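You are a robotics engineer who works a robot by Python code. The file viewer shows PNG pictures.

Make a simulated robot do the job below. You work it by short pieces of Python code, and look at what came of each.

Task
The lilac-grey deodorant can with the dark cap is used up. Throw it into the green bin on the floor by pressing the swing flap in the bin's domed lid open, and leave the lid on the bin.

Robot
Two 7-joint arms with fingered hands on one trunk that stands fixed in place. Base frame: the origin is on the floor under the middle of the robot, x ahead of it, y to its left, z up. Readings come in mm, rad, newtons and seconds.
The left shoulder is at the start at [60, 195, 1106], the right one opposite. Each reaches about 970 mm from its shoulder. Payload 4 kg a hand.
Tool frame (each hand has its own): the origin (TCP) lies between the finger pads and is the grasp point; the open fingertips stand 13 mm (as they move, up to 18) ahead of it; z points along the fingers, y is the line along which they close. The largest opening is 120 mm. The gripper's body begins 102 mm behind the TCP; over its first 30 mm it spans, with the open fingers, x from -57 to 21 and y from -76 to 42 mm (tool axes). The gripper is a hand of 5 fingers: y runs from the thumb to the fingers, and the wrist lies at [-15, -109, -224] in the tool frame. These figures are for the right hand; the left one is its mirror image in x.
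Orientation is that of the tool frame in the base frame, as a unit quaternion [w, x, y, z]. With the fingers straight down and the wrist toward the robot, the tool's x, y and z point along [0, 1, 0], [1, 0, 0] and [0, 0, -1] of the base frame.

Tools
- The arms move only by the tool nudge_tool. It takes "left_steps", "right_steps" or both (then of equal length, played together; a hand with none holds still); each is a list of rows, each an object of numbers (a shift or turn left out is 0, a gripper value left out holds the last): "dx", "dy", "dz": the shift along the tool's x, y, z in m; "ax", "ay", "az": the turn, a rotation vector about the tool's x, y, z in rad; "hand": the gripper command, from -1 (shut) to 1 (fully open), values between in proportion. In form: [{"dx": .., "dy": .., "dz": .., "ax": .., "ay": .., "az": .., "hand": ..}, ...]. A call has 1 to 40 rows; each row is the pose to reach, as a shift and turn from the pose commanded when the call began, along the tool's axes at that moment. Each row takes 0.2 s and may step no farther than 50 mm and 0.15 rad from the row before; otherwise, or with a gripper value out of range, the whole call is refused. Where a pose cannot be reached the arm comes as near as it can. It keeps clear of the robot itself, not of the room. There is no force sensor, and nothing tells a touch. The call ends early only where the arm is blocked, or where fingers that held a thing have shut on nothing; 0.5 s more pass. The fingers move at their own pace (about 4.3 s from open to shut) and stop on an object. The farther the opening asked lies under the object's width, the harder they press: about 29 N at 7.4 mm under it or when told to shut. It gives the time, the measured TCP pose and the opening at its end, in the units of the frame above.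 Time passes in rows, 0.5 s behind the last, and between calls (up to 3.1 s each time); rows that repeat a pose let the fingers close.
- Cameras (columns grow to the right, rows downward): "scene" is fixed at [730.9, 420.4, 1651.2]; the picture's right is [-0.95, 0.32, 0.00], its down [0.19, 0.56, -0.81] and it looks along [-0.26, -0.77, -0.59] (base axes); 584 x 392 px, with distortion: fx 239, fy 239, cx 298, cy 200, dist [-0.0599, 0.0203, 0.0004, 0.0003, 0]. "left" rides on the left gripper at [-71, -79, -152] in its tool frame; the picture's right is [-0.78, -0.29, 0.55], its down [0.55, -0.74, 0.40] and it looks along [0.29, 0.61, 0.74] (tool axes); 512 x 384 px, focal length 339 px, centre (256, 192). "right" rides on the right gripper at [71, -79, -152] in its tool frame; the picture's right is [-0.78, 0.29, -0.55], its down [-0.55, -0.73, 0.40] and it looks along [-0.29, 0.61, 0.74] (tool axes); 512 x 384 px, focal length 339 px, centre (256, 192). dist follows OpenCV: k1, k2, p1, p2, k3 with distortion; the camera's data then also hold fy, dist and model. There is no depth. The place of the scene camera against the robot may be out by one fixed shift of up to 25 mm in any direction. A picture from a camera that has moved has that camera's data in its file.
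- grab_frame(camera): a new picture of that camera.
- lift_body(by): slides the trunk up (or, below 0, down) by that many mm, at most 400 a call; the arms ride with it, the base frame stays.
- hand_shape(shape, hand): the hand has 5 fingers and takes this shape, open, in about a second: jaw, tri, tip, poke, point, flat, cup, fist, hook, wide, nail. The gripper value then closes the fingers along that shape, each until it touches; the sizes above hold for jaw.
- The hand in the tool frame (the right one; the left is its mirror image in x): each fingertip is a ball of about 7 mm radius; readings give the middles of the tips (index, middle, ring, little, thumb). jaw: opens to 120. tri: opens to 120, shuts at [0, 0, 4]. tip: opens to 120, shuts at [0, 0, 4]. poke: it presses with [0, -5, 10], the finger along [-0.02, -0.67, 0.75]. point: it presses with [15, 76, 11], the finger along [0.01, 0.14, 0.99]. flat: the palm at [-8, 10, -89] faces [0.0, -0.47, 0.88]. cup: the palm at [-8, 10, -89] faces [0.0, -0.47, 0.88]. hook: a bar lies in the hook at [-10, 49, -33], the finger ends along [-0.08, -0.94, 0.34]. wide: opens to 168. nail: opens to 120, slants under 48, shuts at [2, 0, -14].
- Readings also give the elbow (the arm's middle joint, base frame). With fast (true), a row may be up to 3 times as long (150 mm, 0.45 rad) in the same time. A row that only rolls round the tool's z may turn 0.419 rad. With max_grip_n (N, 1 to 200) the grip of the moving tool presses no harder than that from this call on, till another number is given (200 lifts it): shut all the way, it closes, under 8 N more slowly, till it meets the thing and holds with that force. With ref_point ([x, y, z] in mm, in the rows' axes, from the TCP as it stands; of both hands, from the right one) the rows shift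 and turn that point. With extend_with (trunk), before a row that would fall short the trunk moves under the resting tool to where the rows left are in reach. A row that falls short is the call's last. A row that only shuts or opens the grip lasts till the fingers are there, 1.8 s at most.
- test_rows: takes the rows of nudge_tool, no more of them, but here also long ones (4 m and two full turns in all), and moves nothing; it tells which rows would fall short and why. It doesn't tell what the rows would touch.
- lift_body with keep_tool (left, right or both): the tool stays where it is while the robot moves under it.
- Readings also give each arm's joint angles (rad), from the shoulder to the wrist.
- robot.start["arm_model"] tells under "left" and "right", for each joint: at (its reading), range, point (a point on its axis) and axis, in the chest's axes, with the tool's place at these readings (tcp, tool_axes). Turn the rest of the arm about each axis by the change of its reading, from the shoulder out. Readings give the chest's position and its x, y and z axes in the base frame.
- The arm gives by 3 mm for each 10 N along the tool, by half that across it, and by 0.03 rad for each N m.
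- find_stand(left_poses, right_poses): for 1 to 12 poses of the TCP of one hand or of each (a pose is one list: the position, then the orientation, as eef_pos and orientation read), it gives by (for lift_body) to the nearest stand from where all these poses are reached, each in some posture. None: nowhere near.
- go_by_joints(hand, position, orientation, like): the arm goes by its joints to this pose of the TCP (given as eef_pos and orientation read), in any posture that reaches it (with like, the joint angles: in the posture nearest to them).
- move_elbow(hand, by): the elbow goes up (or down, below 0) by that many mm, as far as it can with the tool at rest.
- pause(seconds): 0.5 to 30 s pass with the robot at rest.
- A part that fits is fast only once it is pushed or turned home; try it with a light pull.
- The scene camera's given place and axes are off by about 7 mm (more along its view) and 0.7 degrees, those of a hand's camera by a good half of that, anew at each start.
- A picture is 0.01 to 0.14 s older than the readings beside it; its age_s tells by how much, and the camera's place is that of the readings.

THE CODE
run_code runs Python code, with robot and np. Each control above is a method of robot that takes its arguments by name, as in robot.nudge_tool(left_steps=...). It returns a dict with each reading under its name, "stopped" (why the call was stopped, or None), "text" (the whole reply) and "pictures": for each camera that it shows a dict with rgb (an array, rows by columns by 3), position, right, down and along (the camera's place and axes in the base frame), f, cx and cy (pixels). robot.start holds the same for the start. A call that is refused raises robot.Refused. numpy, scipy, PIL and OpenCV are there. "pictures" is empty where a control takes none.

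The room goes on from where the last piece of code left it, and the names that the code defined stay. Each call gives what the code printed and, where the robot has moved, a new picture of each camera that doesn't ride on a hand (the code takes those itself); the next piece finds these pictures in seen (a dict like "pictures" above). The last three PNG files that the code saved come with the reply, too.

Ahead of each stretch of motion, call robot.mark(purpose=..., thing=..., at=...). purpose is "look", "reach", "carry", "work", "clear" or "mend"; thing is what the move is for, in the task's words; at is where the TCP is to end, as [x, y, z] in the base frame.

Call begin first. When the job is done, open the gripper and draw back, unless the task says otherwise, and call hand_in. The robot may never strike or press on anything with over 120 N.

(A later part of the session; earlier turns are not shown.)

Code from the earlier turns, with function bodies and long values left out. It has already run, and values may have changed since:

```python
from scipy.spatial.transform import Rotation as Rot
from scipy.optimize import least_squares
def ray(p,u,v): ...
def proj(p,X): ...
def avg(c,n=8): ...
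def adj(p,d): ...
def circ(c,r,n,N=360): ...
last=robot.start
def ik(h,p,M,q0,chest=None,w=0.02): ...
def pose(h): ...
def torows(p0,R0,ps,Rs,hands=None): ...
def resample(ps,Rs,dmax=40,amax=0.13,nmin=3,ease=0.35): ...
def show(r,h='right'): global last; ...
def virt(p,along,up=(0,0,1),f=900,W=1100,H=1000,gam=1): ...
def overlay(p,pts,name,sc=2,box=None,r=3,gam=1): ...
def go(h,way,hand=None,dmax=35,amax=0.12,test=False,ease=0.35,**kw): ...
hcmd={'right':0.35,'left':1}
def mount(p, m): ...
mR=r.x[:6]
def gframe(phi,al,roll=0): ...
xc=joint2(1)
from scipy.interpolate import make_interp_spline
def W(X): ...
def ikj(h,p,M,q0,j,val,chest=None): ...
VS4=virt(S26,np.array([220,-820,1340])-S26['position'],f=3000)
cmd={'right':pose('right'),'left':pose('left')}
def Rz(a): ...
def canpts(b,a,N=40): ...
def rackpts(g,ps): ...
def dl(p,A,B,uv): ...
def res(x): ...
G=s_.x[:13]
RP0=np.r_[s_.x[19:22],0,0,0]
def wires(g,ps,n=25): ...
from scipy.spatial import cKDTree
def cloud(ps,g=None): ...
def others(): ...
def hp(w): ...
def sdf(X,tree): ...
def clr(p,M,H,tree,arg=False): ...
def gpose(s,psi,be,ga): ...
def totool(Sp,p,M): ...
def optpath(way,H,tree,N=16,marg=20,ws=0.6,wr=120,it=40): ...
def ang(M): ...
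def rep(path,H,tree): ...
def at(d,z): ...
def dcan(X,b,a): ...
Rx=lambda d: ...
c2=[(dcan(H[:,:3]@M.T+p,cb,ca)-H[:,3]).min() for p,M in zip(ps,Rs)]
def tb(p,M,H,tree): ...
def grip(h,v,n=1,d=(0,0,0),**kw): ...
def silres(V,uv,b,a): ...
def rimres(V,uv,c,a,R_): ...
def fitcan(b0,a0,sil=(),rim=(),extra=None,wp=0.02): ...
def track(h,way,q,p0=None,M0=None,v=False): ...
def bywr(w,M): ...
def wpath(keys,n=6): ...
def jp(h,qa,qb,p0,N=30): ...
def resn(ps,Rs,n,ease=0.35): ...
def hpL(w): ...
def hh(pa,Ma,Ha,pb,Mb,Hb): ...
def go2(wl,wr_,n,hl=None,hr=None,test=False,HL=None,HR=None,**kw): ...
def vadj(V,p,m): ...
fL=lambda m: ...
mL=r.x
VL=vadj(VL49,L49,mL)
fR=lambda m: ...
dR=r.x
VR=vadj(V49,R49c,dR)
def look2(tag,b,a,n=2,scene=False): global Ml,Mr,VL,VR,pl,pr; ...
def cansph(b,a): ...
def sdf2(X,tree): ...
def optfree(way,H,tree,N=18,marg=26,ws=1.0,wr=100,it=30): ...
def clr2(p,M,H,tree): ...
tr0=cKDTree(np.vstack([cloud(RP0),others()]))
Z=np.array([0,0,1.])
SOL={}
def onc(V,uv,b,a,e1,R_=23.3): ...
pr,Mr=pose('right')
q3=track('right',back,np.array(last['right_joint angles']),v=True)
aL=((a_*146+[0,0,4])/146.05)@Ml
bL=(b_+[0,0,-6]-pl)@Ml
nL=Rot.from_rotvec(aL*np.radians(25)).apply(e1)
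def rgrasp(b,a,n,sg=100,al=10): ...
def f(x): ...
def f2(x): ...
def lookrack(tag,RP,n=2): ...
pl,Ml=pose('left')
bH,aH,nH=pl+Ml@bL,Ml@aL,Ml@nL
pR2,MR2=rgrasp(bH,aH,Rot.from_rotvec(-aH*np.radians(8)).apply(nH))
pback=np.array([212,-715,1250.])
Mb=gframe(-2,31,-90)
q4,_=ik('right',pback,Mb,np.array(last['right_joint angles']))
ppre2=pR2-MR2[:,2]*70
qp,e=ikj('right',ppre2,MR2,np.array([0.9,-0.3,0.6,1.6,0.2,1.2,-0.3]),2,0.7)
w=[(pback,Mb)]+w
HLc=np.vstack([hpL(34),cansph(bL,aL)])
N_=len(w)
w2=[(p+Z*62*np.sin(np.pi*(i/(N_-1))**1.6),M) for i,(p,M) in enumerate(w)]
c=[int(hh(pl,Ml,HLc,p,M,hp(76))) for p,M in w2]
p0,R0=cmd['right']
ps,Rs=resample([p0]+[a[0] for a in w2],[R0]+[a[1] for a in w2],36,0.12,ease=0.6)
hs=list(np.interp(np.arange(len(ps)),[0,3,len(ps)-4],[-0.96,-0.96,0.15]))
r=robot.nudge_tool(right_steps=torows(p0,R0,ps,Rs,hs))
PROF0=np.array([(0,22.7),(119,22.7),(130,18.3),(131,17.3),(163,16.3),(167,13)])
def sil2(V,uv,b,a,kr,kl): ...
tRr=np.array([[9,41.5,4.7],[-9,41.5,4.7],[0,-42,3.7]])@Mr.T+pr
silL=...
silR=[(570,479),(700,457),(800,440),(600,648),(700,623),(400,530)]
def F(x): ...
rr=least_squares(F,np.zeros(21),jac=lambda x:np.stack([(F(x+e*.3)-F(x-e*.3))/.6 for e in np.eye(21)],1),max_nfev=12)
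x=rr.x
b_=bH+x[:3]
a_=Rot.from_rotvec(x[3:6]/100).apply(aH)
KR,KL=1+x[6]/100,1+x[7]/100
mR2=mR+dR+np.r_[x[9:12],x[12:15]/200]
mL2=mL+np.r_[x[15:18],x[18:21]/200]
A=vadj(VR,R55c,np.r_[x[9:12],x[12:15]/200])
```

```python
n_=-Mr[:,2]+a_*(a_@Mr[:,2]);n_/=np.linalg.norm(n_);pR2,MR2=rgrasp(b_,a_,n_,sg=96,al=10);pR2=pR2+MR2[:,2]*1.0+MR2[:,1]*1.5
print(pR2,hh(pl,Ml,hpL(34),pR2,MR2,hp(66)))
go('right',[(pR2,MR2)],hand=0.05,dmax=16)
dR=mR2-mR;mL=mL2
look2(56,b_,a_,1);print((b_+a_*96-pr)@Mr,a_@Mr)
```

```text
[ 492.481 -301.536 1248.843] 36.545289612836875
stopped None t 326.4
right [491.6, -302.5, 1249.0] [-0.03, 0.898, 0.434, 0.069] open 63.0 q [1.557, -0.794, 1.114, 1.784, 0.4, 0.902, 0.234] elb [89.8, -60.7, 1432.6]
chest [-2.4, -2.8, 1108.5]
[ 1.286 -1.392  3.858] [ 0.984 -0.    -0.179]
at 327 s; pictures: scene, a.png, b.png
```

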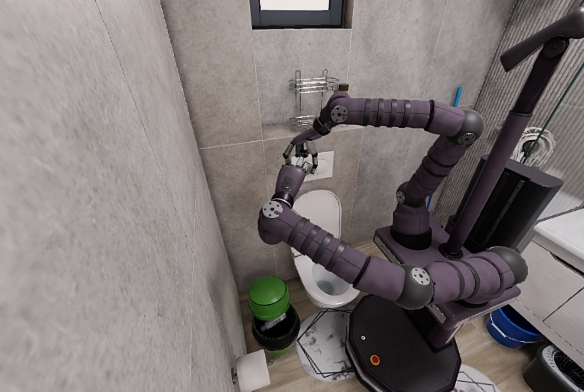

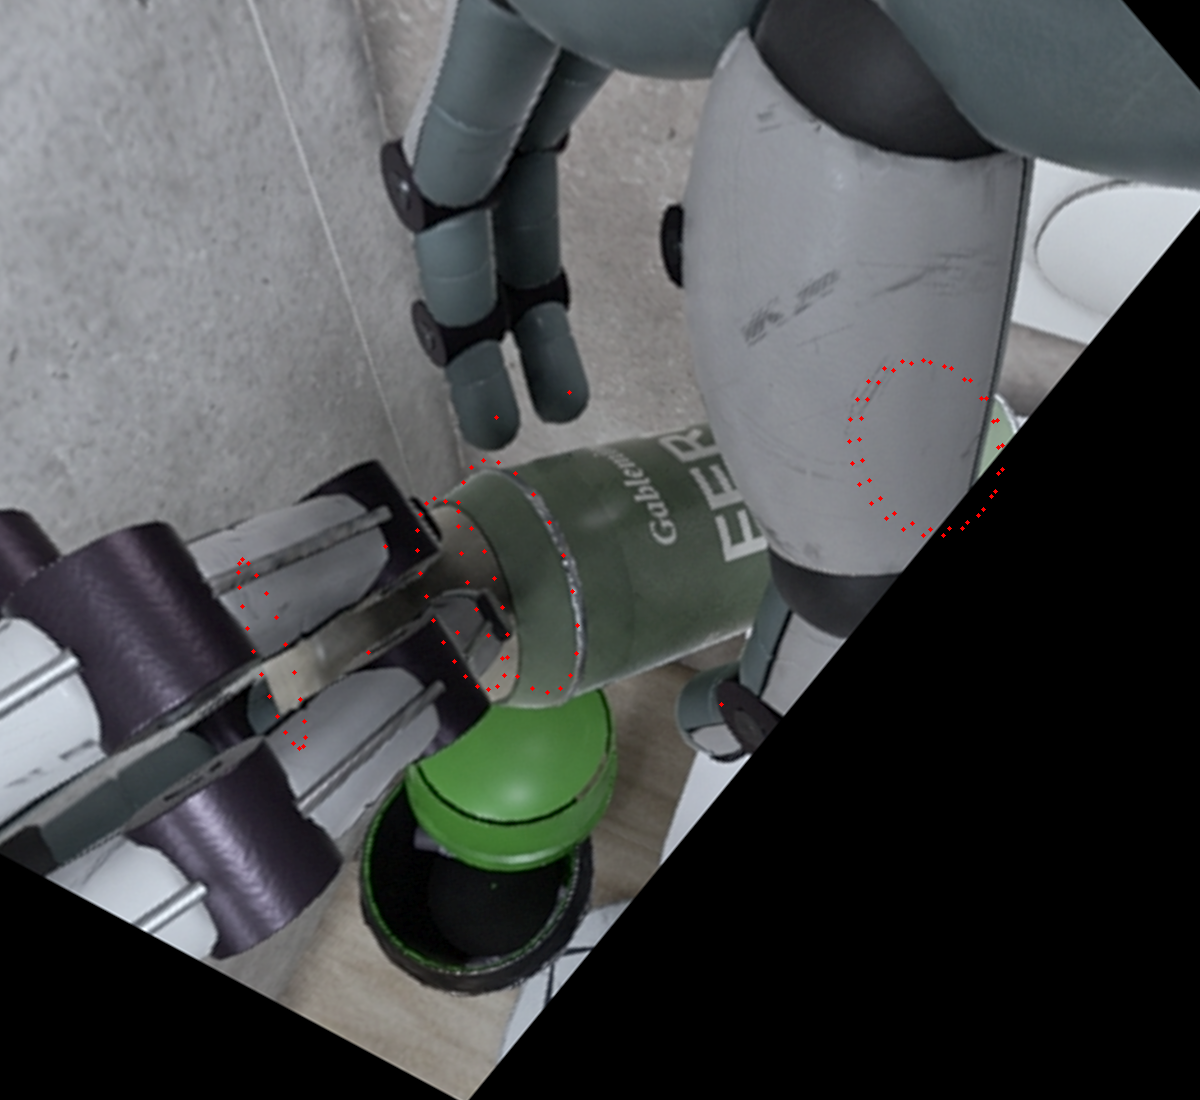

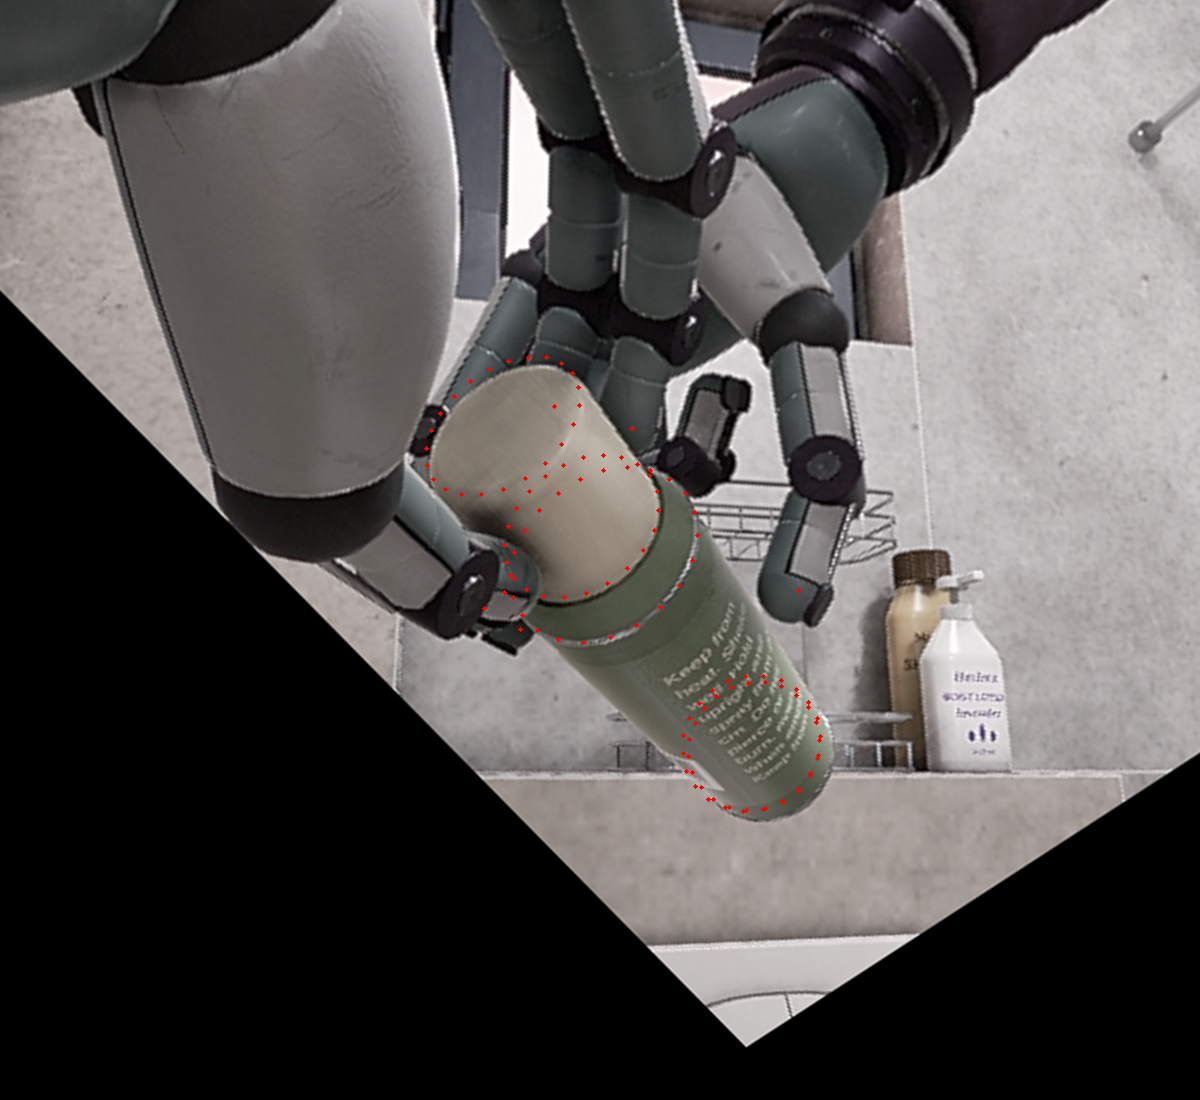

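```python
r=grip('right',-1,5,d=Mr@np.array([0,-0.5,0.5]),max_grip_n=20)
t=np.array(r['right_fingertips']);gap=t[:2,1].mean()-t[4,1];print(gap)
assert 50<gap<63 and abs(t[0,1]-t[1,1])<5
grip('left',0.0,2)
look2(57,b_,a_,2);print(last['right_fingertips'])
```

```text
stopped None t 332.3
right [491.6, -301.3, 1248.3] [-0.031, 0.898, 0.432, 0.07] open 35.9 q [1.553, -0.796, 1.114, 1.787, 0.4, 0.901, 0.234] elb [89.2, -57.7, 1431.8]
chest [-2.4, -2.8, 1108.5]
[[9.6, 22.5, 4.8], [-8.8, 22.2, 4.0], [-23.3, -6.3, -77.9], [-37.1, -7.7, -84.4], [-0.1, -29.3, 4.5]]
51.650000000000006
stopped None t 333.8
left [520.4, -260.5, 1263.5] [0.617, 0.731, -0.293, 0.002] open 60.8 q [0.031, 1.358, 1.436, 0.904, 0.314, 1.286, -1.759] elb [407.8, 191.9, 1180.9]
chest [-2.4, -2.8, 1108.5]
[[-8.3, 37.1, 5.1], [8.8, 37.0, 5.0], [24.1, -10.1, -66.1], [37.0, -11.4, -73.8], [-0.3, -37.9, 3.8]]
[[9.6, 22.5, 4.8], [-8.8, 22.2, 4.0], [-24.7, -6.3, -78.5], [-38.0, -7.9, -82.7], [-0.1, -29.3, 4.5]]
at 334 s; pictures: scene, a.png, b.png
```

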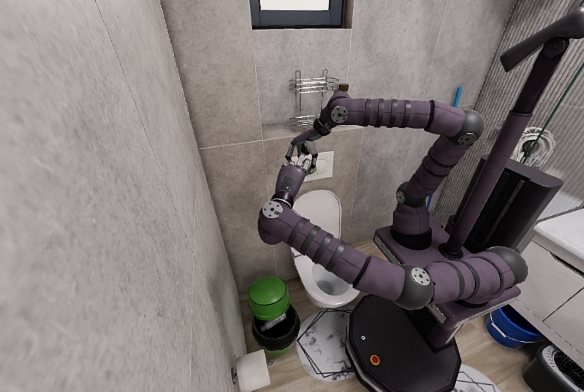

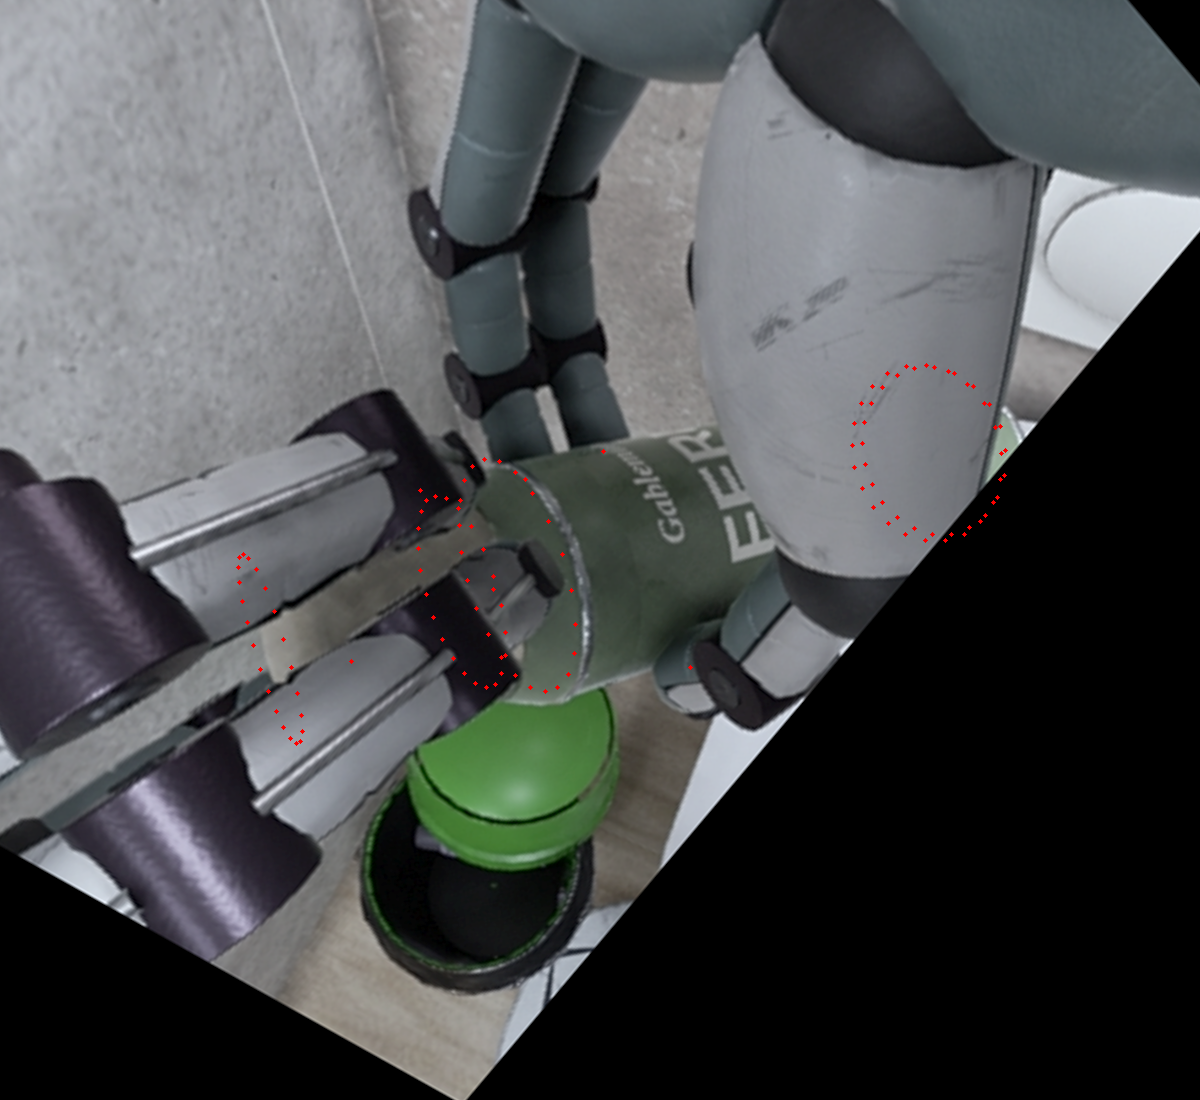

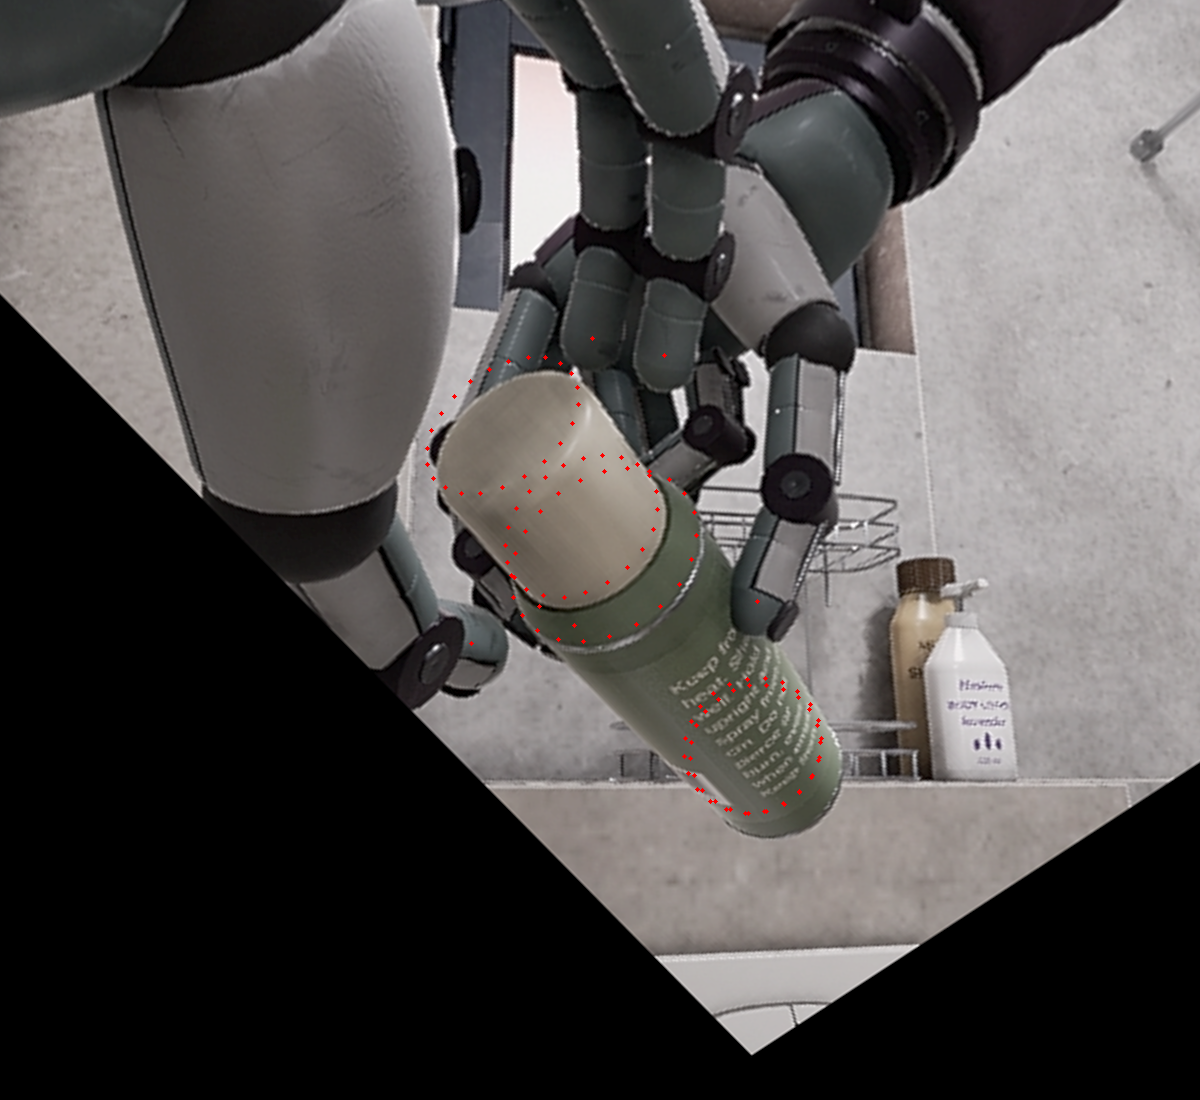

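```python
RP2=np.array([238,-849,0,0,0,-1.5]);tr0=cKDTree(np.vstack([cloud(RP2),others()]))
at_=np.array([0.984,0,-0.179]);at_/=np.linalg.norm(at_);bt=np.array([0.8,-3.5,4.3])-at_*98
def cansph(b,a):
    P_=[np.r_[b+a*s,r] for s,r in[(23,23),(36,23),(50,23),(64,23),(78,23),(92,23),(106,23),(119,23),(137,18.5),(151,17.3)]]
    P_+=[np.r_[x,2] for x in circ(b+a*2,21,a,17)[:-1]]+[np.r_[x,6] for x in circ(b+a*12,17,a,13)[:-1]]+[np.r_[x,3] for x in circ(b+a*166,14,a,13)[:-1]]
    return np.array(P_)
Mf=gframe(-2,10.3);cf=np.array([196,-845,1208.]);pf=cf-Mf@bt;Hn=np.vstack([hp(42)[::2],totool(cansph(cf,Z),pf,Mf)]);print(pf)
for nm,rv in[('rm',(-25,40,0)),('tr',(-42,0,0)),('tr2',(-38,20,0)),('r-',(-8,62,0))]:
    Q=Rot.from_rotvec(np.radians(rv)).as_matrix();pm=np.array([pf[0]+rv[1]*0.6,pf[1]-rv[0]*1.4,1338])
    SOL[nm],c=optfree([(pf,Mf),(pm,Q@Mf),(np.array([pm[0],-680,1345]),Q@Mf)],Hn,tr0,N=33,it=18)
    print(nm,round(c),[int(clr2(p,M,Hn,tr0)[0]) for p,M in SOL[nm]],[(p.round().tolist(),ang(M).tolist()) for p,M in SOL[nm][::4]])
```

```text
[ 192.655 -840.49  1305.982]
rm 4182 [15, 17, 18, 17, 18, 18, 18, 18, 18, 18, 18, 17, 16, 13, 13, 13, 13, 14, 16, 17, 19, 20, 21, 21, 22, 23, 23, 24, 24, 23, 23, 22, 20] [([193.0, -840.0, 1306.0], [-2.0, 10.0, 0.0]), ([199.0, -830.0, 1311.0], [-4.0, 3.0, -13.0]), ([205.0, -830.0, 1311.0], [-3.0, 0.0, -18.0]), ([214.0, -819.0, 1319.0], [3.0, 0.0, -32.0]), ([224.0, -798.0, 1338.0], [10.0, 0.0, -52.0]), ([219.0, -769.0, 1353.0], [6.0, -3.0, -48.0]), ([215.0, -744.0, 1356.0], [1.0, -6.0, -39.0]), ([217.0, -714.0, 1351.0], [0.0, -6.0, -35.0]), ([217.0, -680.0, 1353.0], [-1.0, -7.0, -36.0])]
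tr 2227 [15, 17, 18, 17, 17, 17, 16, 16, 16, 16, 16, 17, 18, 19, 21, 20, 18, 21, 22, 21, 21, 21, 21, 22, 22, 23, 24, 25, 26, 26, 26, 24, 22] [([193.0, -840.0, 1306.0], [-2.0, 10.0, 0.0]), ([193.0, -825.0, 1311.0], [-4.0, 0.0, 0.0]), ([191.0, -811.0, 1312.0], [-6.0, -12.0, 7.0]), ([190.0, -795.0, 1326.0], [-9.0, -21.0, 13.0]), ([188.0, -778.0, 1350.0], [-11.0, -27.0, 13.0]), ([187.0, -754.0, 1357.0], [-13.0, -29.0, 13.0]), ([186.0, -728.0, 1357.0], [-14.0, -29.0, 13.0]), ([185.0, -702.0, 1356.0], [-13.0, -27.0, 12.0]), ([185.0, -680.0, 1356.0], [-14.0, -29.0, 12.0])]
tr2 9826 [15, 17, 18, 18, 18, 17, 17, 15, 14, 13, 10, 8, 9, 11, 12, 13, 12, 13, 16, 16, 17, 17, 18, 19, 20, 21, 22, 23, 23, 23, 22, 20, 18] [([193.0, -840.0, 1306.0], [-2.0, 10.0, 0.0]), ([196.0, -829.0, 1311.0], [-3.0, 1.0, -7.0]), ([199.0, -814.0, 1313.0], [-2.0, -8.0, -7.0]), ([202.0, -796.0, 1329.0], [-1.0, -15.0, -7.0]), ([205.0, -780.0, 1355.0], [-0.0, -20.0, -12.0]), ([205.0, -760.0, 1362.0], [-1.0, -19.0, -14.0]), ([205.0, -736.0, 1358.0], [-1.0, -17.0, -14.0]), ([205.0, -705.0, 1353.0], [-1.0, -15.0, -13.0]), ([205.0, -680.0, 1356.0], [-1.0, -18.0, -14.0])]
r- 3034 [15, 17, 18, 18, 18, 19, 20, 21, 22, 23, 23, 23, 21, 18, 15, 15, 12, 14, 14, 16, 18, 20, 21, 22, 22, 23, 24, 25, 25, 25, 24, 24, 22] [([193.0, -840.0, 1306.0], [-2.0, 10.0, 0.0]), ([201.0, -836.0, 1311.0], [-5.0, 7.0, -18.0]), ([210.0, -840.0, 1312.0], [-3.0, 6.0, -31.0]), ([219.0, -831.0, 1318.0], [-1.0, 5.0, -43.0]), ([227.0, -813.0, 1333.0], [-1.0, 3.0, -57.0]), ([229.0, -783.0, 1341.0], [-3.0, 3.0, -60.0]), ([230.0, -754.0, 1346.0], [-5.0, 2.0, -61.0]), ([230.0, -718.0, 1347.0], [-6.0, 2.0, -60.0]), ([230.0, -680.0, 1348.0], [-6.0, 1.0, -60.0])]
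at 334 s; pictures: none, as the robot has not moved
```

```python
Mf=gframe(3,10.3);pf=cf-Mf@bt
def optplane(way,H,tree,N=41,marg=24):
    P_=np.array(way,float);t=np.linspace(0,len(way)-1,N);P0=np.stack([np.interp(t,np.arange(len(way)),P_[:,i]) for i in range(3)],1)
    K=7;Bs=make_interp_spline(np.linspace(0,1,K+1),np.eye(K+1),k=3)(np.linspace(0,1,N));P0=Bs@np.linalg.lstsq(Bs,P0,rcond=None)[0];P0+=Bs[:,:1]*(P_[0]-P0[0]);Bs=Bs[:,1:-1]
    def un(x):
        Y=P0+Bs@x.reshape(-1,3);return np.c_[np.full(N,pf[0]),Y[:,:2]],Rot.from_rotvec(np.c_[-np.radians(Y[:,2]),np.zeros((N,2))]).as_matrix()@Mf,Y
    def f(x):
        P,Ms,Y=un(x);X=np.einsum('nij,kj->nki',Ms,H[:,:3])+P[:,None]
        d=sdf2(X.reshape(-1,3),tree).reshape(N,-1)-H[:,3];c=(np.maximum(marg-d,0)**12).sum(1)**(1/12)
        return np.r_[c**2/5,6*np.diff(Y*[1,1,1.7],2,axis=0).ravel(),0.7*np.diff(Y*[1,1,1.7],axis=0).ravel()]
    r=least_squares(f,np.zeros(3*(K-1)),max_nfev=40,x_scale=10);P,Ms,Y=un(r.x);return list(zip(P,Ms)),Y
W0=[(pf[1],pf[2],0),(-812,1312,22),(-780,1348,39),(-735,1358,40),(-670,1360,36)]
INS,Y=optplane(W0,Hn,tr0)
for (p,M),y in list(zip(INS,Y))[::2]: print(y.round(),*clr2(p,M,Hn,tr0),(p+M@bt).round())
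qi,e=ik('right',*INS[-1],q3,w=0.005);print(qi,e);track('right',INS[::-1],qi,*INS[-1],v=True)
```

```text
[-841. 1306.    0.] 14.1 [-44.  19. -50.   9.] [ 196. -845. 1208.]
[-835. 1310.    3.] 18.0 [-44.  19. -50.   9.] [ 196. -844. 1213.]
[-829. 1312.    7.] 17.3 [70. -4.  6.  3.] [ 196. -845. 1215.]
[-824. 1311.   11.] 16.4 [-44.  19. -50.   9.] [ 196. -847. 1216.]
[-819. 1310.   16.] 15.4 [-44.  19. -50.   9.] [ 196. -849. 1217.]
[-813. 1311.   20.] 14.6 [-46.  -3.  13.  23.] [ 196. -850. 1221.]
[-807. 1316.   23.] 13.1 [70. -4.  6.  3.] [ 196. -849. 1227.]
[-800. 1324.   26.] 10.7 [70. -4.  6.  3.] [ 196. -846. 1237.]
[-792. 1333.   28.] 13.7 [-73.  -3.  18.  23.] [ 196. -842. 1249.]
[-786. 1343.   30.] 15.5 [-87.  -3.   3.   6.] [ 196. -839. 1260.]
[-780. 1351.   32.] 16.5 [21. -3.  1. 23.] [ 196. -835. 1270.]
[-773. 1356.   34.] 17.5 [21. -3.  1. 23.] [ 196. -831. 1277.]
[-765. 1360.   34.] 18.4 [-97.  -3.   1.   2.] [ 196. -824. 1281.]
[-755. 1361.   35.] 18.4 [-97.  -3.   1.   2.] [ 196. -814. 1282.]
[-744. 1361.   34.] 20.8 [ -15.  -98. -209.   48.] [ 196. -802. 1282.]
[-732. 1360.   34.] 22.4 [ -15.  -98. -209.   48.] [ 196. -790. 1281.]
[-721. 1360.   33.] 24.1 [ -15.  -98. -209.   48.] [ 196. -778. 1281.]
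[-709. 1360.   33.] 24.9 [ -15.  -98. -209.   48.] [ 196. -766. 1280.]
[-697. 1360.   33.] 24.1 [ -15.  -98. -209.   48.] [ 196. -754. 1281.]
[-684. 1360.   34.] 21.0 [ -15.  -98. -209.   48.] [ 196. -742. 1281.]
[-670. 1360.   36.] 14.7 [ -15.  -98. -209.   48.] [ 196. -731. 1283.]
[ 1.19  -0.182  0.488  2.053  1.055 -1.785  0.756] 2.2207682586162102e-05
right 8 end [ 1.3  -0.01  0.37  1.5   1.45 -1.23  0.05] maxstep 0.17 err 0.0 min|j6| 1.23 j5 there 1.45 wr [ 289. -613. 1331.] elb [  84. -340. 1429.]
[[ 1.19 -0.18  0.49  2.05  1.06 -1.79  0.76]
 [ 1.23 -0.08  0.44  1.88  1.   -1.67  0.71]
 [ 1.26  0.02  0.41  1.75  1.02 -1.54  0.64]
 [ 1.28  0.    0.39  1.65  1.2  -1.36  0.4 ]
 [ 1.3  -0.01  0.37  1.5   1.45 -1.23  0.05]]
at 334 s; pictures: none, as the robot has not moved
```

```python
def sdf2(X,tree):
    d=tree.query(X)[0]-2.5
    e=np.stack([np.abs(X[:,1]+770)-25,X[:,2]-1203],1);dl_=np.linalg.norm(np.maximum(e,0),axis=1)+np.minimum(e.max(1),0)
    return np.minimum(np.minimum(d,dl_),np.minimum(X[:,1]+948,np.where(X[:,1]<-745,X[:,2]-1208+18,99)))
for nm,rv in[('c1',(-32,-22,0)),('c2',(-24,-38,0)),('c3',(-12,-56,0))]:
    Q=Rot.from_rotvec(np.radians(rv)).as_matrix();pm=np.array([pf[0]+rv[1]*0.3,pf[1]-rv[0]*1.4,1338])
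    SOL[nm],c=optfree([(pf,Mf),(pm,Q@Mf),(np.array([pm[0]+10,-680,1350]),Rz(5)@Q@Mf)],Hn,tr0,N=41,it=22,ws=3,marg=27)
    print(nm,round(c),[int(clr2(p,M,Hn,tr0)[0]) for p,M in SOL[nm]]);print([(p.round().tolist(),ang(M).tolist(),(p+M@bt).round().tolist()) for p,M in SOL[nm][::5]])
    qi,e=ik('right',*SOL[nm][-1],q3,w=0.005);print(qi.round(2),e)
```

```text
c1 5016 [14, 16, 17, 18, 18, 17, 17, 16, 16, 15, 15, 15, 15, 15, 15, 16, 17, 19, 21, 22, 22, 23, 22, 22, 22, 22, 22, 22, 22, 22, 22, 23, 24, 27, 29, 32, 36, 41, 46, 51, 51]
[([192.0, -841.0, 1306.0], [3.0, 10.0, 0.0], [196.0, -845.0, 1208.0]), ([191.0, -832.0, 1311.0], [2.0, 6.0, 3.0], [200.0, -843.0, 1214.0]), ([189.0, -816.0, 1312.0], [1.0, -7.0, 10.0], [210.0, -849.0, 1222.0]), ([187.0, -801.0, 1318.0], [-0.0, -19.0, 17.0], [218.0, -852.0, 1240.0]), ([186.0, -791.0, 1336.0], [-1.0, -27.0, 22.0], [223.0, -851.0, 1268.0]), ([188.0, -768.0, 1353.0], [1.0, -27.0, 23.0], [230.0, -826.0, 1286.0]), ([191.0, -739.0, 1355.0], [2.0, -25.0, 23.0], [233.0, -793.0, 1285.0]), ([193.0, -707.0, 1345.0], [5.0, -22.0, 20.0], [234.0, -757.0, 1272.0]), ([196.0, -680.0, 1350.0], [6.0, -23.0, 21.0], [238.0, -730.0, 1277.0])]
[ 1.13 -0.29  0.41  2.03  1.24 -1.47  0.96] 2.478476260158796e-05
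c2 5353 [14, 16, 17, 17, 17, 17, 17, 16, 15, 15, 15, 15, 15, 15, 15, 16, 16, 17, 18, 19, 20, 23, 23, 22, 22, 22, 23, 23, 23, 24, 25, 26, 29, 32, 36, 41, 46, 51, 51, 51, 51]
[([192.0, -841.0, 1306.0], [3.0, 10.0, 0.0], [196.0, -845.0, 1208.0]), ([190.0, -834.0, 1310.0], [1.0, 8.0, 8.0], [206.0, -842.0, 1214.0]), ([187.0, -823.0, 1311.0], [1.0, -1.0, 18.0], [220.0, -846.0, 1222.0]), ([185.0, -808.0, 1316.0], [-1.0, -12.0, 29.0], [233.0, -847.0, 1241.0]), ([183.0, -796.0, 1331.0], [-4.0, -21.0, 40.0], [243.0, -846.0, 1272.0]), ([184.0, -776.0, 1346.0], [-1.0, -20.0, 41.0], [249.0, -822.0, 1288.0]), ([185.0, -749.0, 1352.0], [2.0, -18.0, 40.0], [251.0, -789.0, 1291.0]), ([188.0, -712.0, 1348.0], [5.0, -16.0, 37.0], [251.0, -749.0, 1282.0]), ([191.0, -680.0, 1349.0], [6.0, -16.0, 37.0], [254.0, -715.0, 1283.0])]
[ 1.08 -0.42  0.32  1.99  1.49 -1.2   0.91] 2.4616400844699063e-05
c3 9707 [14, 15, 16, 17, 17, 17, 17, 16, 16, 16, 16, 16, 15, 14, 14, 13, 13, 13, 13, 13, 13, 14, 15, 16, 18, 20, 19, 20, 23, 27, 31, 36, 42, 48, 51, 51, 51, 51, 51, 51, 51]
[([192.0, -841.0, 1306.0], [3.0, 10.0, 0.0], [196.0, -845.0, 1208.0]), ([188.0, -835.0, 1311.0], [3.0, 8.0, 15.0], [216.0, -841.0, 1217.0]), ([184.0, -833.0, 1313.0], [6.0, 5.0, 28.0], [232.0, -842.0, 1229.0]), ([180.0, -830.0, 1322.0], [7.0, 1.0, 42.0], [249.0, -842.0, 1253.0]), ([176.0, -823.0, 1334.0], [4.0, -4.0, 59.0], [261.0, -843.0, 1289.0]), ([178.0, -785.0, 1333.0], [5.0, -8.0, 59.0], [264.0, -806.0, 1291.0]), ([180.0, -750.0, 1339.0], [7.0, -8.0, 57.0], [265.0, -769.0, 1294.0]), ([183.0, -717.0, 1351.0], [9.0, -6.0, 54.0], [265.0, -732.0, 1300.0]), ([185.0, -680.0, 1350.0], [10.0, -7.0, 55.0], [269.0, -694.0, 1301.0])]
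[ 1.06 -0.56  0.15  1.93  1.9  -0.88  0.67] 2.0530493897412458e-05
at 334 s; pictures: none, as the robot has not moved
```

```python
INS=SOL['c1'][::-1];qi,e=ik('right',*INS[0],q3,w=0.005)
cmd['right']=pose('right');cmd['left']=pose('left');pr,Mr=pose('right');pl,Ml=pose('left');qn=np.array(last['right_joint angles'])
p1=pr-a_*22;qa,_=ik('right',p1,Mr,qn);w=[(p1,Mr)]+jp('right',qa,qi,p1);w[-1]=INS[0];N_=len(w)
w=[(0.6*p+0.4*(p1+(INS[0][0]-p1)*i/(N_-1)),M) for i,(p,M) in enumerate(w)]
print(np.array([a[0] for a in w[::3]]).round().tolist(),Rot.from_matrix(Mr.T@INS[0][1]).magnitude());track('right',w+INS,qn)
ps,Rs=resample([pr]+[a[0] for a in w],[Mr]+[a[1] for a in w],32,0.11,ease=0.8);n=len(ps)
pLr=pl+a_*130;psl,Rsl=resn([pl,pLr],[Ml,Ml],9,ease=0.5);psl+=[pLr]*(n-9);Rsl+=[Ml]*(n-9);hl=list(np.interp(np.arange(n),[0,10],[0.1,1]))
track('left',[(pLr,Ml)],np.array(last['left_joint angles']))
c=[int(hh(psl[i],Rsl[i],hpL(60*(1+hl[i])),ps[i],Rs[i],Hn)) for i in range(n)];c2=[int(clr2(p,M,Hn,tr0)[0]) for p,M in zip(ps,Rs)];print(n,c,c2);assert min(c)>8 and min(c2)>25 and n<=40
robot.mark(purpose='mend',thing='green deodorant can',at=[float(v) for v in pf])
r=robot.nudge_tool(left_steps=torows(pl,Ml,psl,Rsl,hl),right_steps=torows(pr,Mr,ps,Rs));show(r,'both');print(r['right_fingertips'])
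if r['stopped']: print(r['text'])
hcmd['left']=1;cmd['left']=pose('left');cmd['right']=pose('right')
def look3(tag,n=2,can=None):
    global VR,VL,VSx,pr,Mr
    pr,Mr=pose('right');b,a=(pr+Mr@bt,Mr@at_) if can is None else can
    Rc_=mount(avg('right',n),mR);Lc_=mount(avg('left',n),mL);Sc_=adj(avg('scene',n),xc[:6]);globals().update({'R%sc'%tag:Rc_,'L%sc'%tag:Lc_,'S%s'%tag:Sc_})
    VR=virt(Rc_,b+a*110-Rc_['position'],f=700,W=1300,H=1100,gam=0.8);VL=virt(Lc_,np.array([200,-800,1320])-Lc_['position'],f=2200,W=1100,H=1000,gam=0.8);VSx=virt(Sc_,VS4['along'],f=VS4['f'],W=1100,H=1000)
    for V,nm in((VR,'a.png'),(VL,'b.png'),(VSx,'c.png')): overlay(V,np.vstack([wires(G,RP2),canpts(b,a,20)]),nm,1,r=2)
look3(58)
```

```text
[[479.0, -318.0, 1241.0], [490.0, -351.0, 1265.0], [493.0, -390.0, 1294.0], [484.0, -435.0, 1323.0], [463.0, -484.0, 1348.0], [431.0, -534.0, 1366.0], [388.0, -582.0, 1375.0], [339.0, -623.0, 1375.0], [285.0, -655.0, 1368.0], [230.0, -674.0, 1357.0]] 2.8427487672813148
right 36 end [ 0.97 -0.01  0.05  1.5   1.45 -1.24  0.05] maxstep 0.17 err 0.0 min|j6| 0.01 j5 there 0.9 wr [ 289. -613. 1331.] elb [  83. -341. 1429.]
left 4 end [-0.12  1.34  1.56  0.31  0.17  1.69 -1.54] maxstep 0.28 err 0.001 min|j6| 1.29 j5 there 0.31 wr [ 736.   39. 1267.] elb [ 398.  149. 1209.]
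41 [12, 19, 39, 55, 73, 91, 108, 123, 136, 142, 148, 156, 166, 179, 195, 213, 233, 254, 277, 295, 313, 327, 334, 337, 340, 342, 344, 346, 347, 349, 351, 352, 354, 356, 358, 360, 362, 364, 365, 367, 368] [51, 51, 51, 51, 51, 51, 51, 51, 51, 51, 51, 51, 51, 51, 51, 51, 51, 51, 51, 51, 51, 51, 51, 51, 51, 51, 51, 51, 51, 51, 51, 51, 51, 51, 51, 51, 51, 51, 51, 51, 51]
Traceback (most recent call last):
  File "code132", line 9, in <module>
    c=[int(hh(psl[i],Rsl[i],hpL(60*(1+hl[i])),ps[i],Rs[i],Hn)) for i in range(n)];c2=[int(clr2(p,M,Hn,tr0)[0]) for p,M in zip(ps,Rs)];print(n,c,c2);assert min(c)>8 and min(c2)>25 and n<=40
                                                                                                                                                           ^^^^^^^^^^^^^^^^^^^^^^^^^^^^^^^^^
AssertionError
at 334 s; pictures: none, as the robot has not moved
```

```python
ps,Rs=resample([pr]+[a[0] for a in w],[Mr]+[a[1] for a in w],34,0.118,ease=0.6);n=len(ps)
pLr=np.array([525,-110,1295.]);psl,Rsl=resn([pl,pl+a_*35,pl+a_*35+[0,35,6],pLr],[Ml]*4,10,ease=0.5);psl+=[pLr]*(n-10);Rsl+=[Ml]*(n-10);hl=list(np.interp(np.arange(n),[0,10],[0.1,1]))
track('left',list(zip(psl[:10],Rsl[:10])),np.array(last['left_joint angles']))
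c=[int(hh(psl[i],Rsl[i],hpL(60*(1+hl[i])),ps[i],Rs[i],Hn)) for i in range(n)];print(n,c[:8]);assert min(c)>8 and n<=40
robot.mark(purpose='mend',thing='green deodorant can',at=[float(v) for v in pf])
r=robot.nudge_tool(left_steps=torows(pl,Ml,psl,Rsl,hl),right_steps=torows(pr,Mr,ps,Rs));show(r,'both');print(r['right_fingertips'])
if r['stopped']: print(r['text'])
hcmd['left']=1;cmd['left']=pose('left');cmd['right']=pose('right')
def look3(tag,n=2,can=None):
    global VR,VL,VSx,pr,Mr
    pr,Mr=pose('right');b,a=(pr+Mr@bt,Mr@at_) if can is None else can
    Rc_=mount(avg('right',n),mR);Lc_=mount(avg('left',n),mL);Sc_=adj(avg('scene',n),xc[:6]);globals().update({'R%sc'%tag:Rc_,'L%sc'%tag:Lc_,'S%s'%tag:Sc_})
    VR=virt(Rc_,b+a*110-Rc_['position'],f=700,W=1300,H=1100,gam=0.8);VL=virt(Lc_,np.array([200,-800,1320])-Lc_['position'],f=2200,W=1100,H=1000,gam=0.8);VSx=virt(Sc_,VS4['along'],f=VS4['f'],W=1100,H=1000)
    for V,nm in((VR,'a.png'),(VL,'b.png'),(VSx,'c.png')): overlay(V,np.vstack([wires(G,RP2),canpts(b,a,20)]),nm,1,r=2)
look3(58)
```

```text
left 5 end [ 0.35  1.21  1.5   1.11  0.41  1.38 -1.68] maxstep 0.08 err 0.0 min|j6| 1.29 j5 there 0.31 wr [ 664.   93. 1256.] elb [ 385.  310. 1195.]
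35 [12, 27, 41, 60, 81, 105, 131, 152]
stopped None t 342.7
left [525.8, -108.8, 1297.4] [0.616, 0.731, -0.295, 0.001] open 113.9 q [0.335, 1.211, 1.492, 1.073, 0.408, 1.407, -1.674] elb [384.0, 304.1, 1194.5]
right [196.2, -681.1, 1351.3] [0.44, 0.337, -0.439, 0.707] open 35.6 q [0.749, -0.265, 0.131, 2.035, 1.178, -1.587, 0.915] elb [23.6, -275.6, 1448.9]
chest [-2.9, -3.3, 1108.1]
[[8.0, 22.3, 5.9], [-8.8, 22.2, 4.0], [-24.7, -6.3, -78.5], [-38.2, -7.6, -83.8], [-0.1, -29.3, 4.5]]
at 343 s; pictures: scene, a.png, b.png, c.png
```

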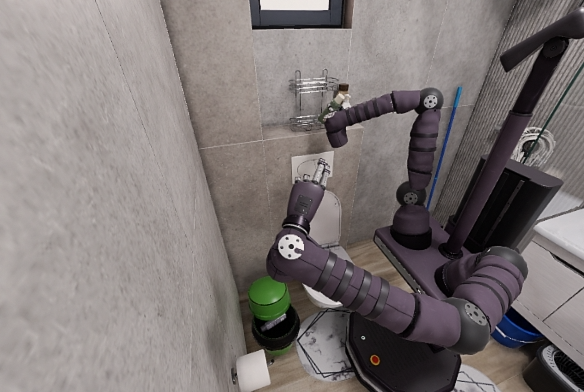

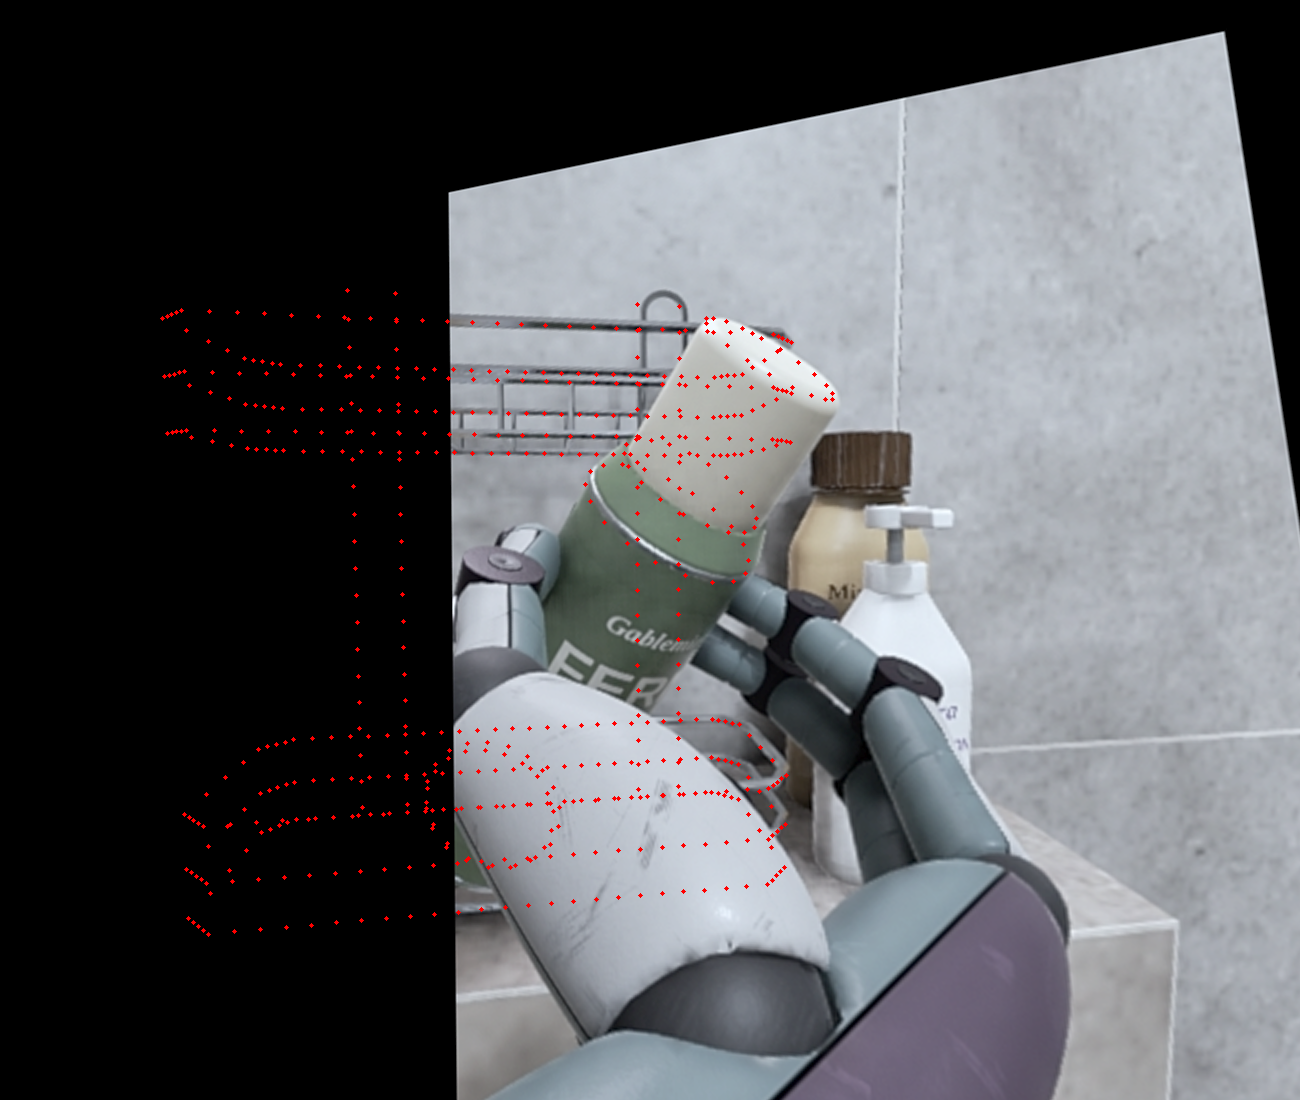

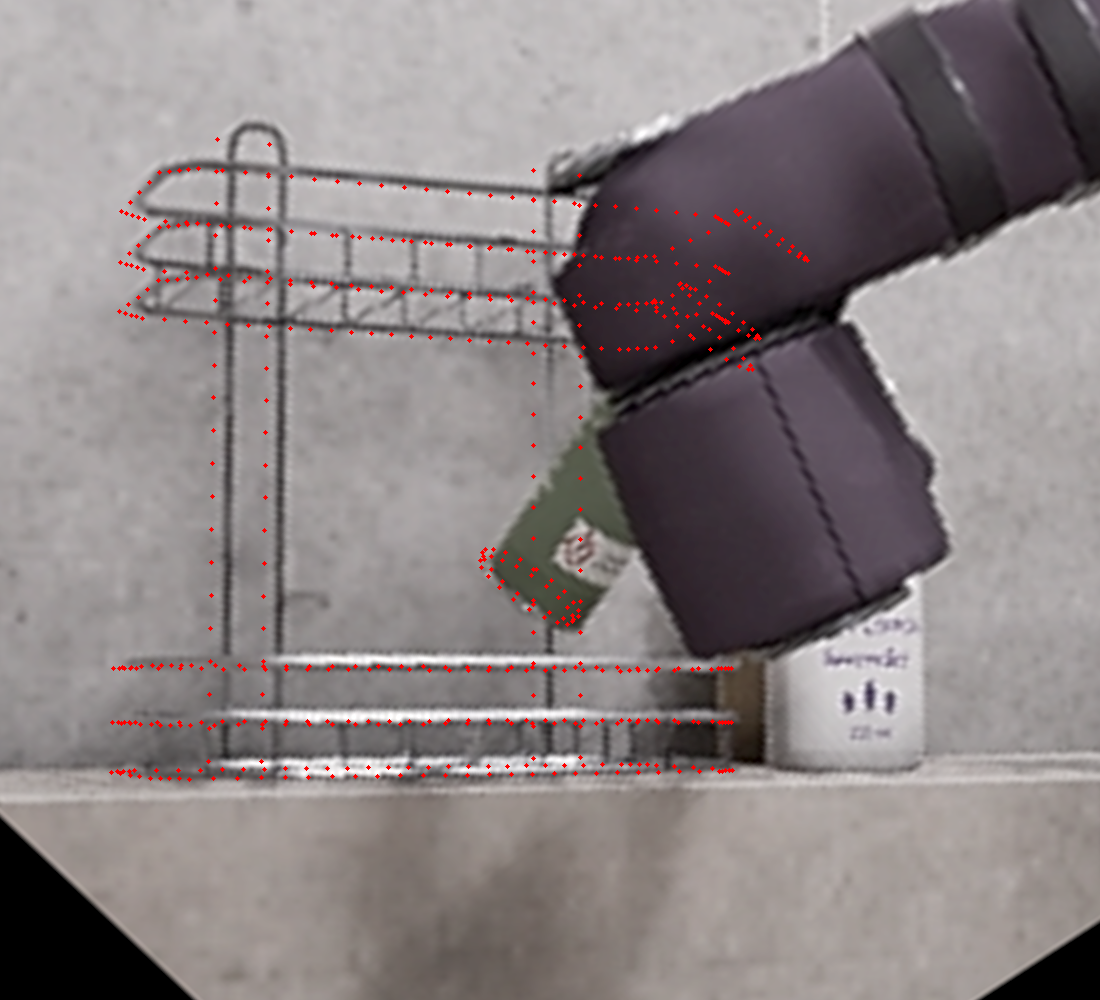

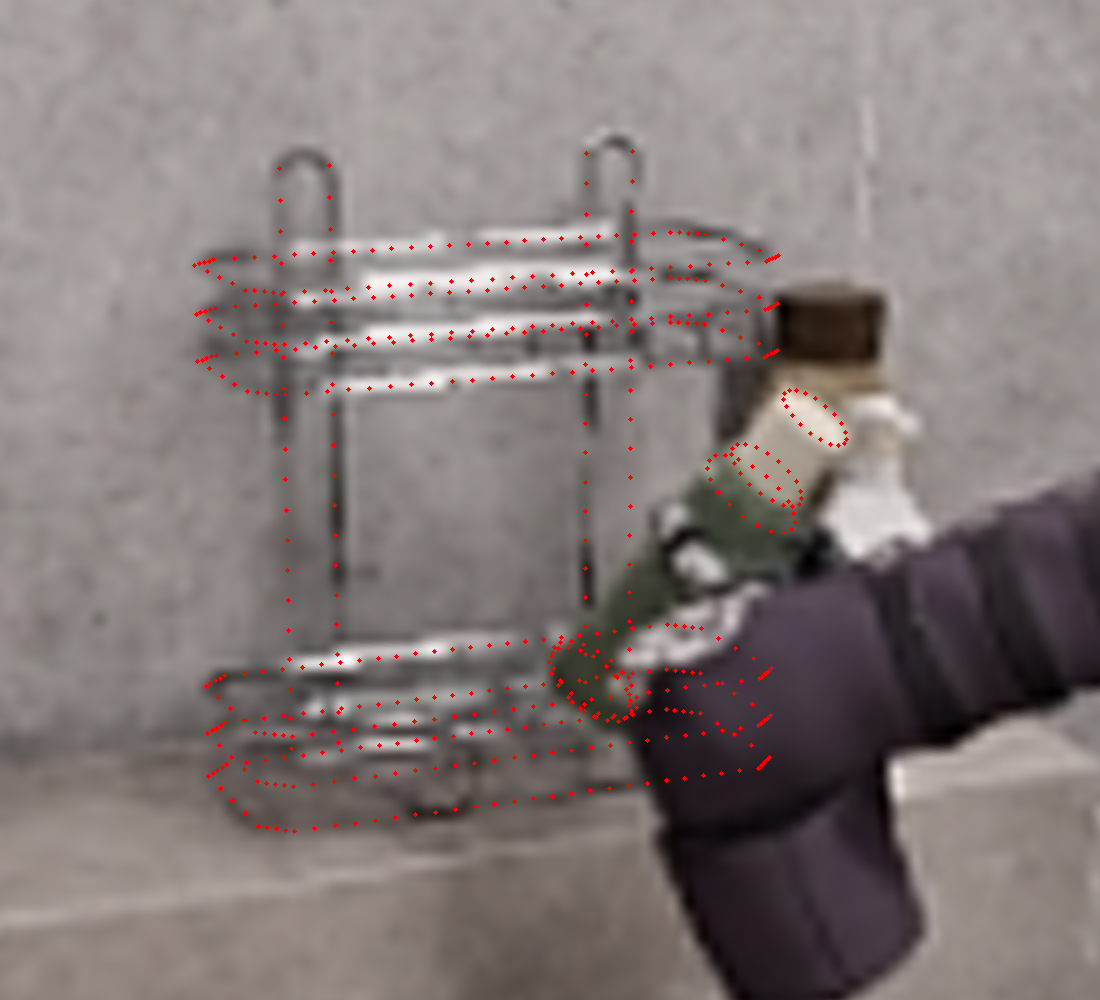

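```python
O2,T2=rackpts(G,RP2);hkL=T2([G[5]+G[3],-G[1]-3,G[12]+2.5])
r=least_squares(lambda m:np.r_[proj(adj(VL,np.r_[0,0,0,m]),hkL)[0]-(257,124),[dl(adj(VL,np.r_[0,0,0,m]),O2[2][0],O2[2][7],u) for u in[(300,661),(650,663)]],dl(adj(VL,np.r_[0,0,0,m]),T2([G[5]-G[3]+G[4],-G[1]-3,1210]),T2([G[5]-G[3]+G[4],-G[1]-3,1410]),(550,690))],np.zeros(3));print(r.x,r.fun.round(1));dVL=np.r_[0,0,0,r.x];B=adj(VL,dVL)
b0,a0=pr+Mr@bt,Mr@at_
def F(x):
    b=b0+x[:3];a=Rot.from_rotvec(x[3:6]/100).apply(a0);kr,kl=1.012+x[6]/100,1+x[7]/100
    r=[sil2(VR,u,b,a,kr,kl) for u in[(700,330),(722,318),(790,352),(838,400),(800,465),(660,398),(570,517),(700,645)]]+[sil2(B,u,b,a,kr,kl) for u in[(545,487),(505,545),(610,592),(535,608),(570,631)]]+[0.5*sil2(VSx,u,b,a,kr,kl) for u in[(620,580),(552,670),(590,718),(755,425),(830,470)]]
    r+=[rimres(VR,(470,889),b,a,22.5*kr)]+[rimres(VR,u,b+a*(121*kl+x[8]),a,22.9*kr) for u in[(596,495),(650,548),(720,576)]]
    ct=(b+a*98-pr)@Mr;al=a@Mr;ct=ct-al*(ct[0]/al[0]);r+=[(ct[1]+3.5)/1.5,(ct[2]-4.5)/3,al[1]*30]
    return np.r_[r,0.02*x]
rr=least_squares(F,np.zeros(9),jac=lambda x:np.stack([(F(x+e*.3)-F(x-e*.3))/.6 for e in np.eye(9)],1),max_nfev=15);x=rr.x;print(x.round(1),rr.fun.round(1))
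b_=b0+x[:3];a_=Rot.from_rotvec(x[3:6]/100).apply(a0);print(bt,at_,'->',(b_-pr)@Mr,a_@Mr,167*(1+x[7]/100))
```

```text
[-0.001 -0.007  0.008] [-0.4 -3.1 -2.9 -0.3 -0.5]
[ 2.5  3.5 -4.2  0.8  1.   4.2 -2.1  2.1  2.1] [ 0.7  0.4 -1.2  1.   0.7  0.5 -0.4  0.1 -0.4 -0.1 -1.5 -0.5  0.9 -0.7 -1.  -1.2  0.8  0.4  0.3  0.3  0.2 -0.4 -0.2 -1.   0.4  0.   0.1 -0.1  0.
  0.   0.1 -0.   0.   0. ]
[-95.618  -3.5    21.839] [ 0.984  0.    -0.179] -> [-99.044  -5.186  17.213] [ 0.988  0.014 -0.156] 170.46700121898994
at 343 s; pictures: none, as the robot has not moved
```

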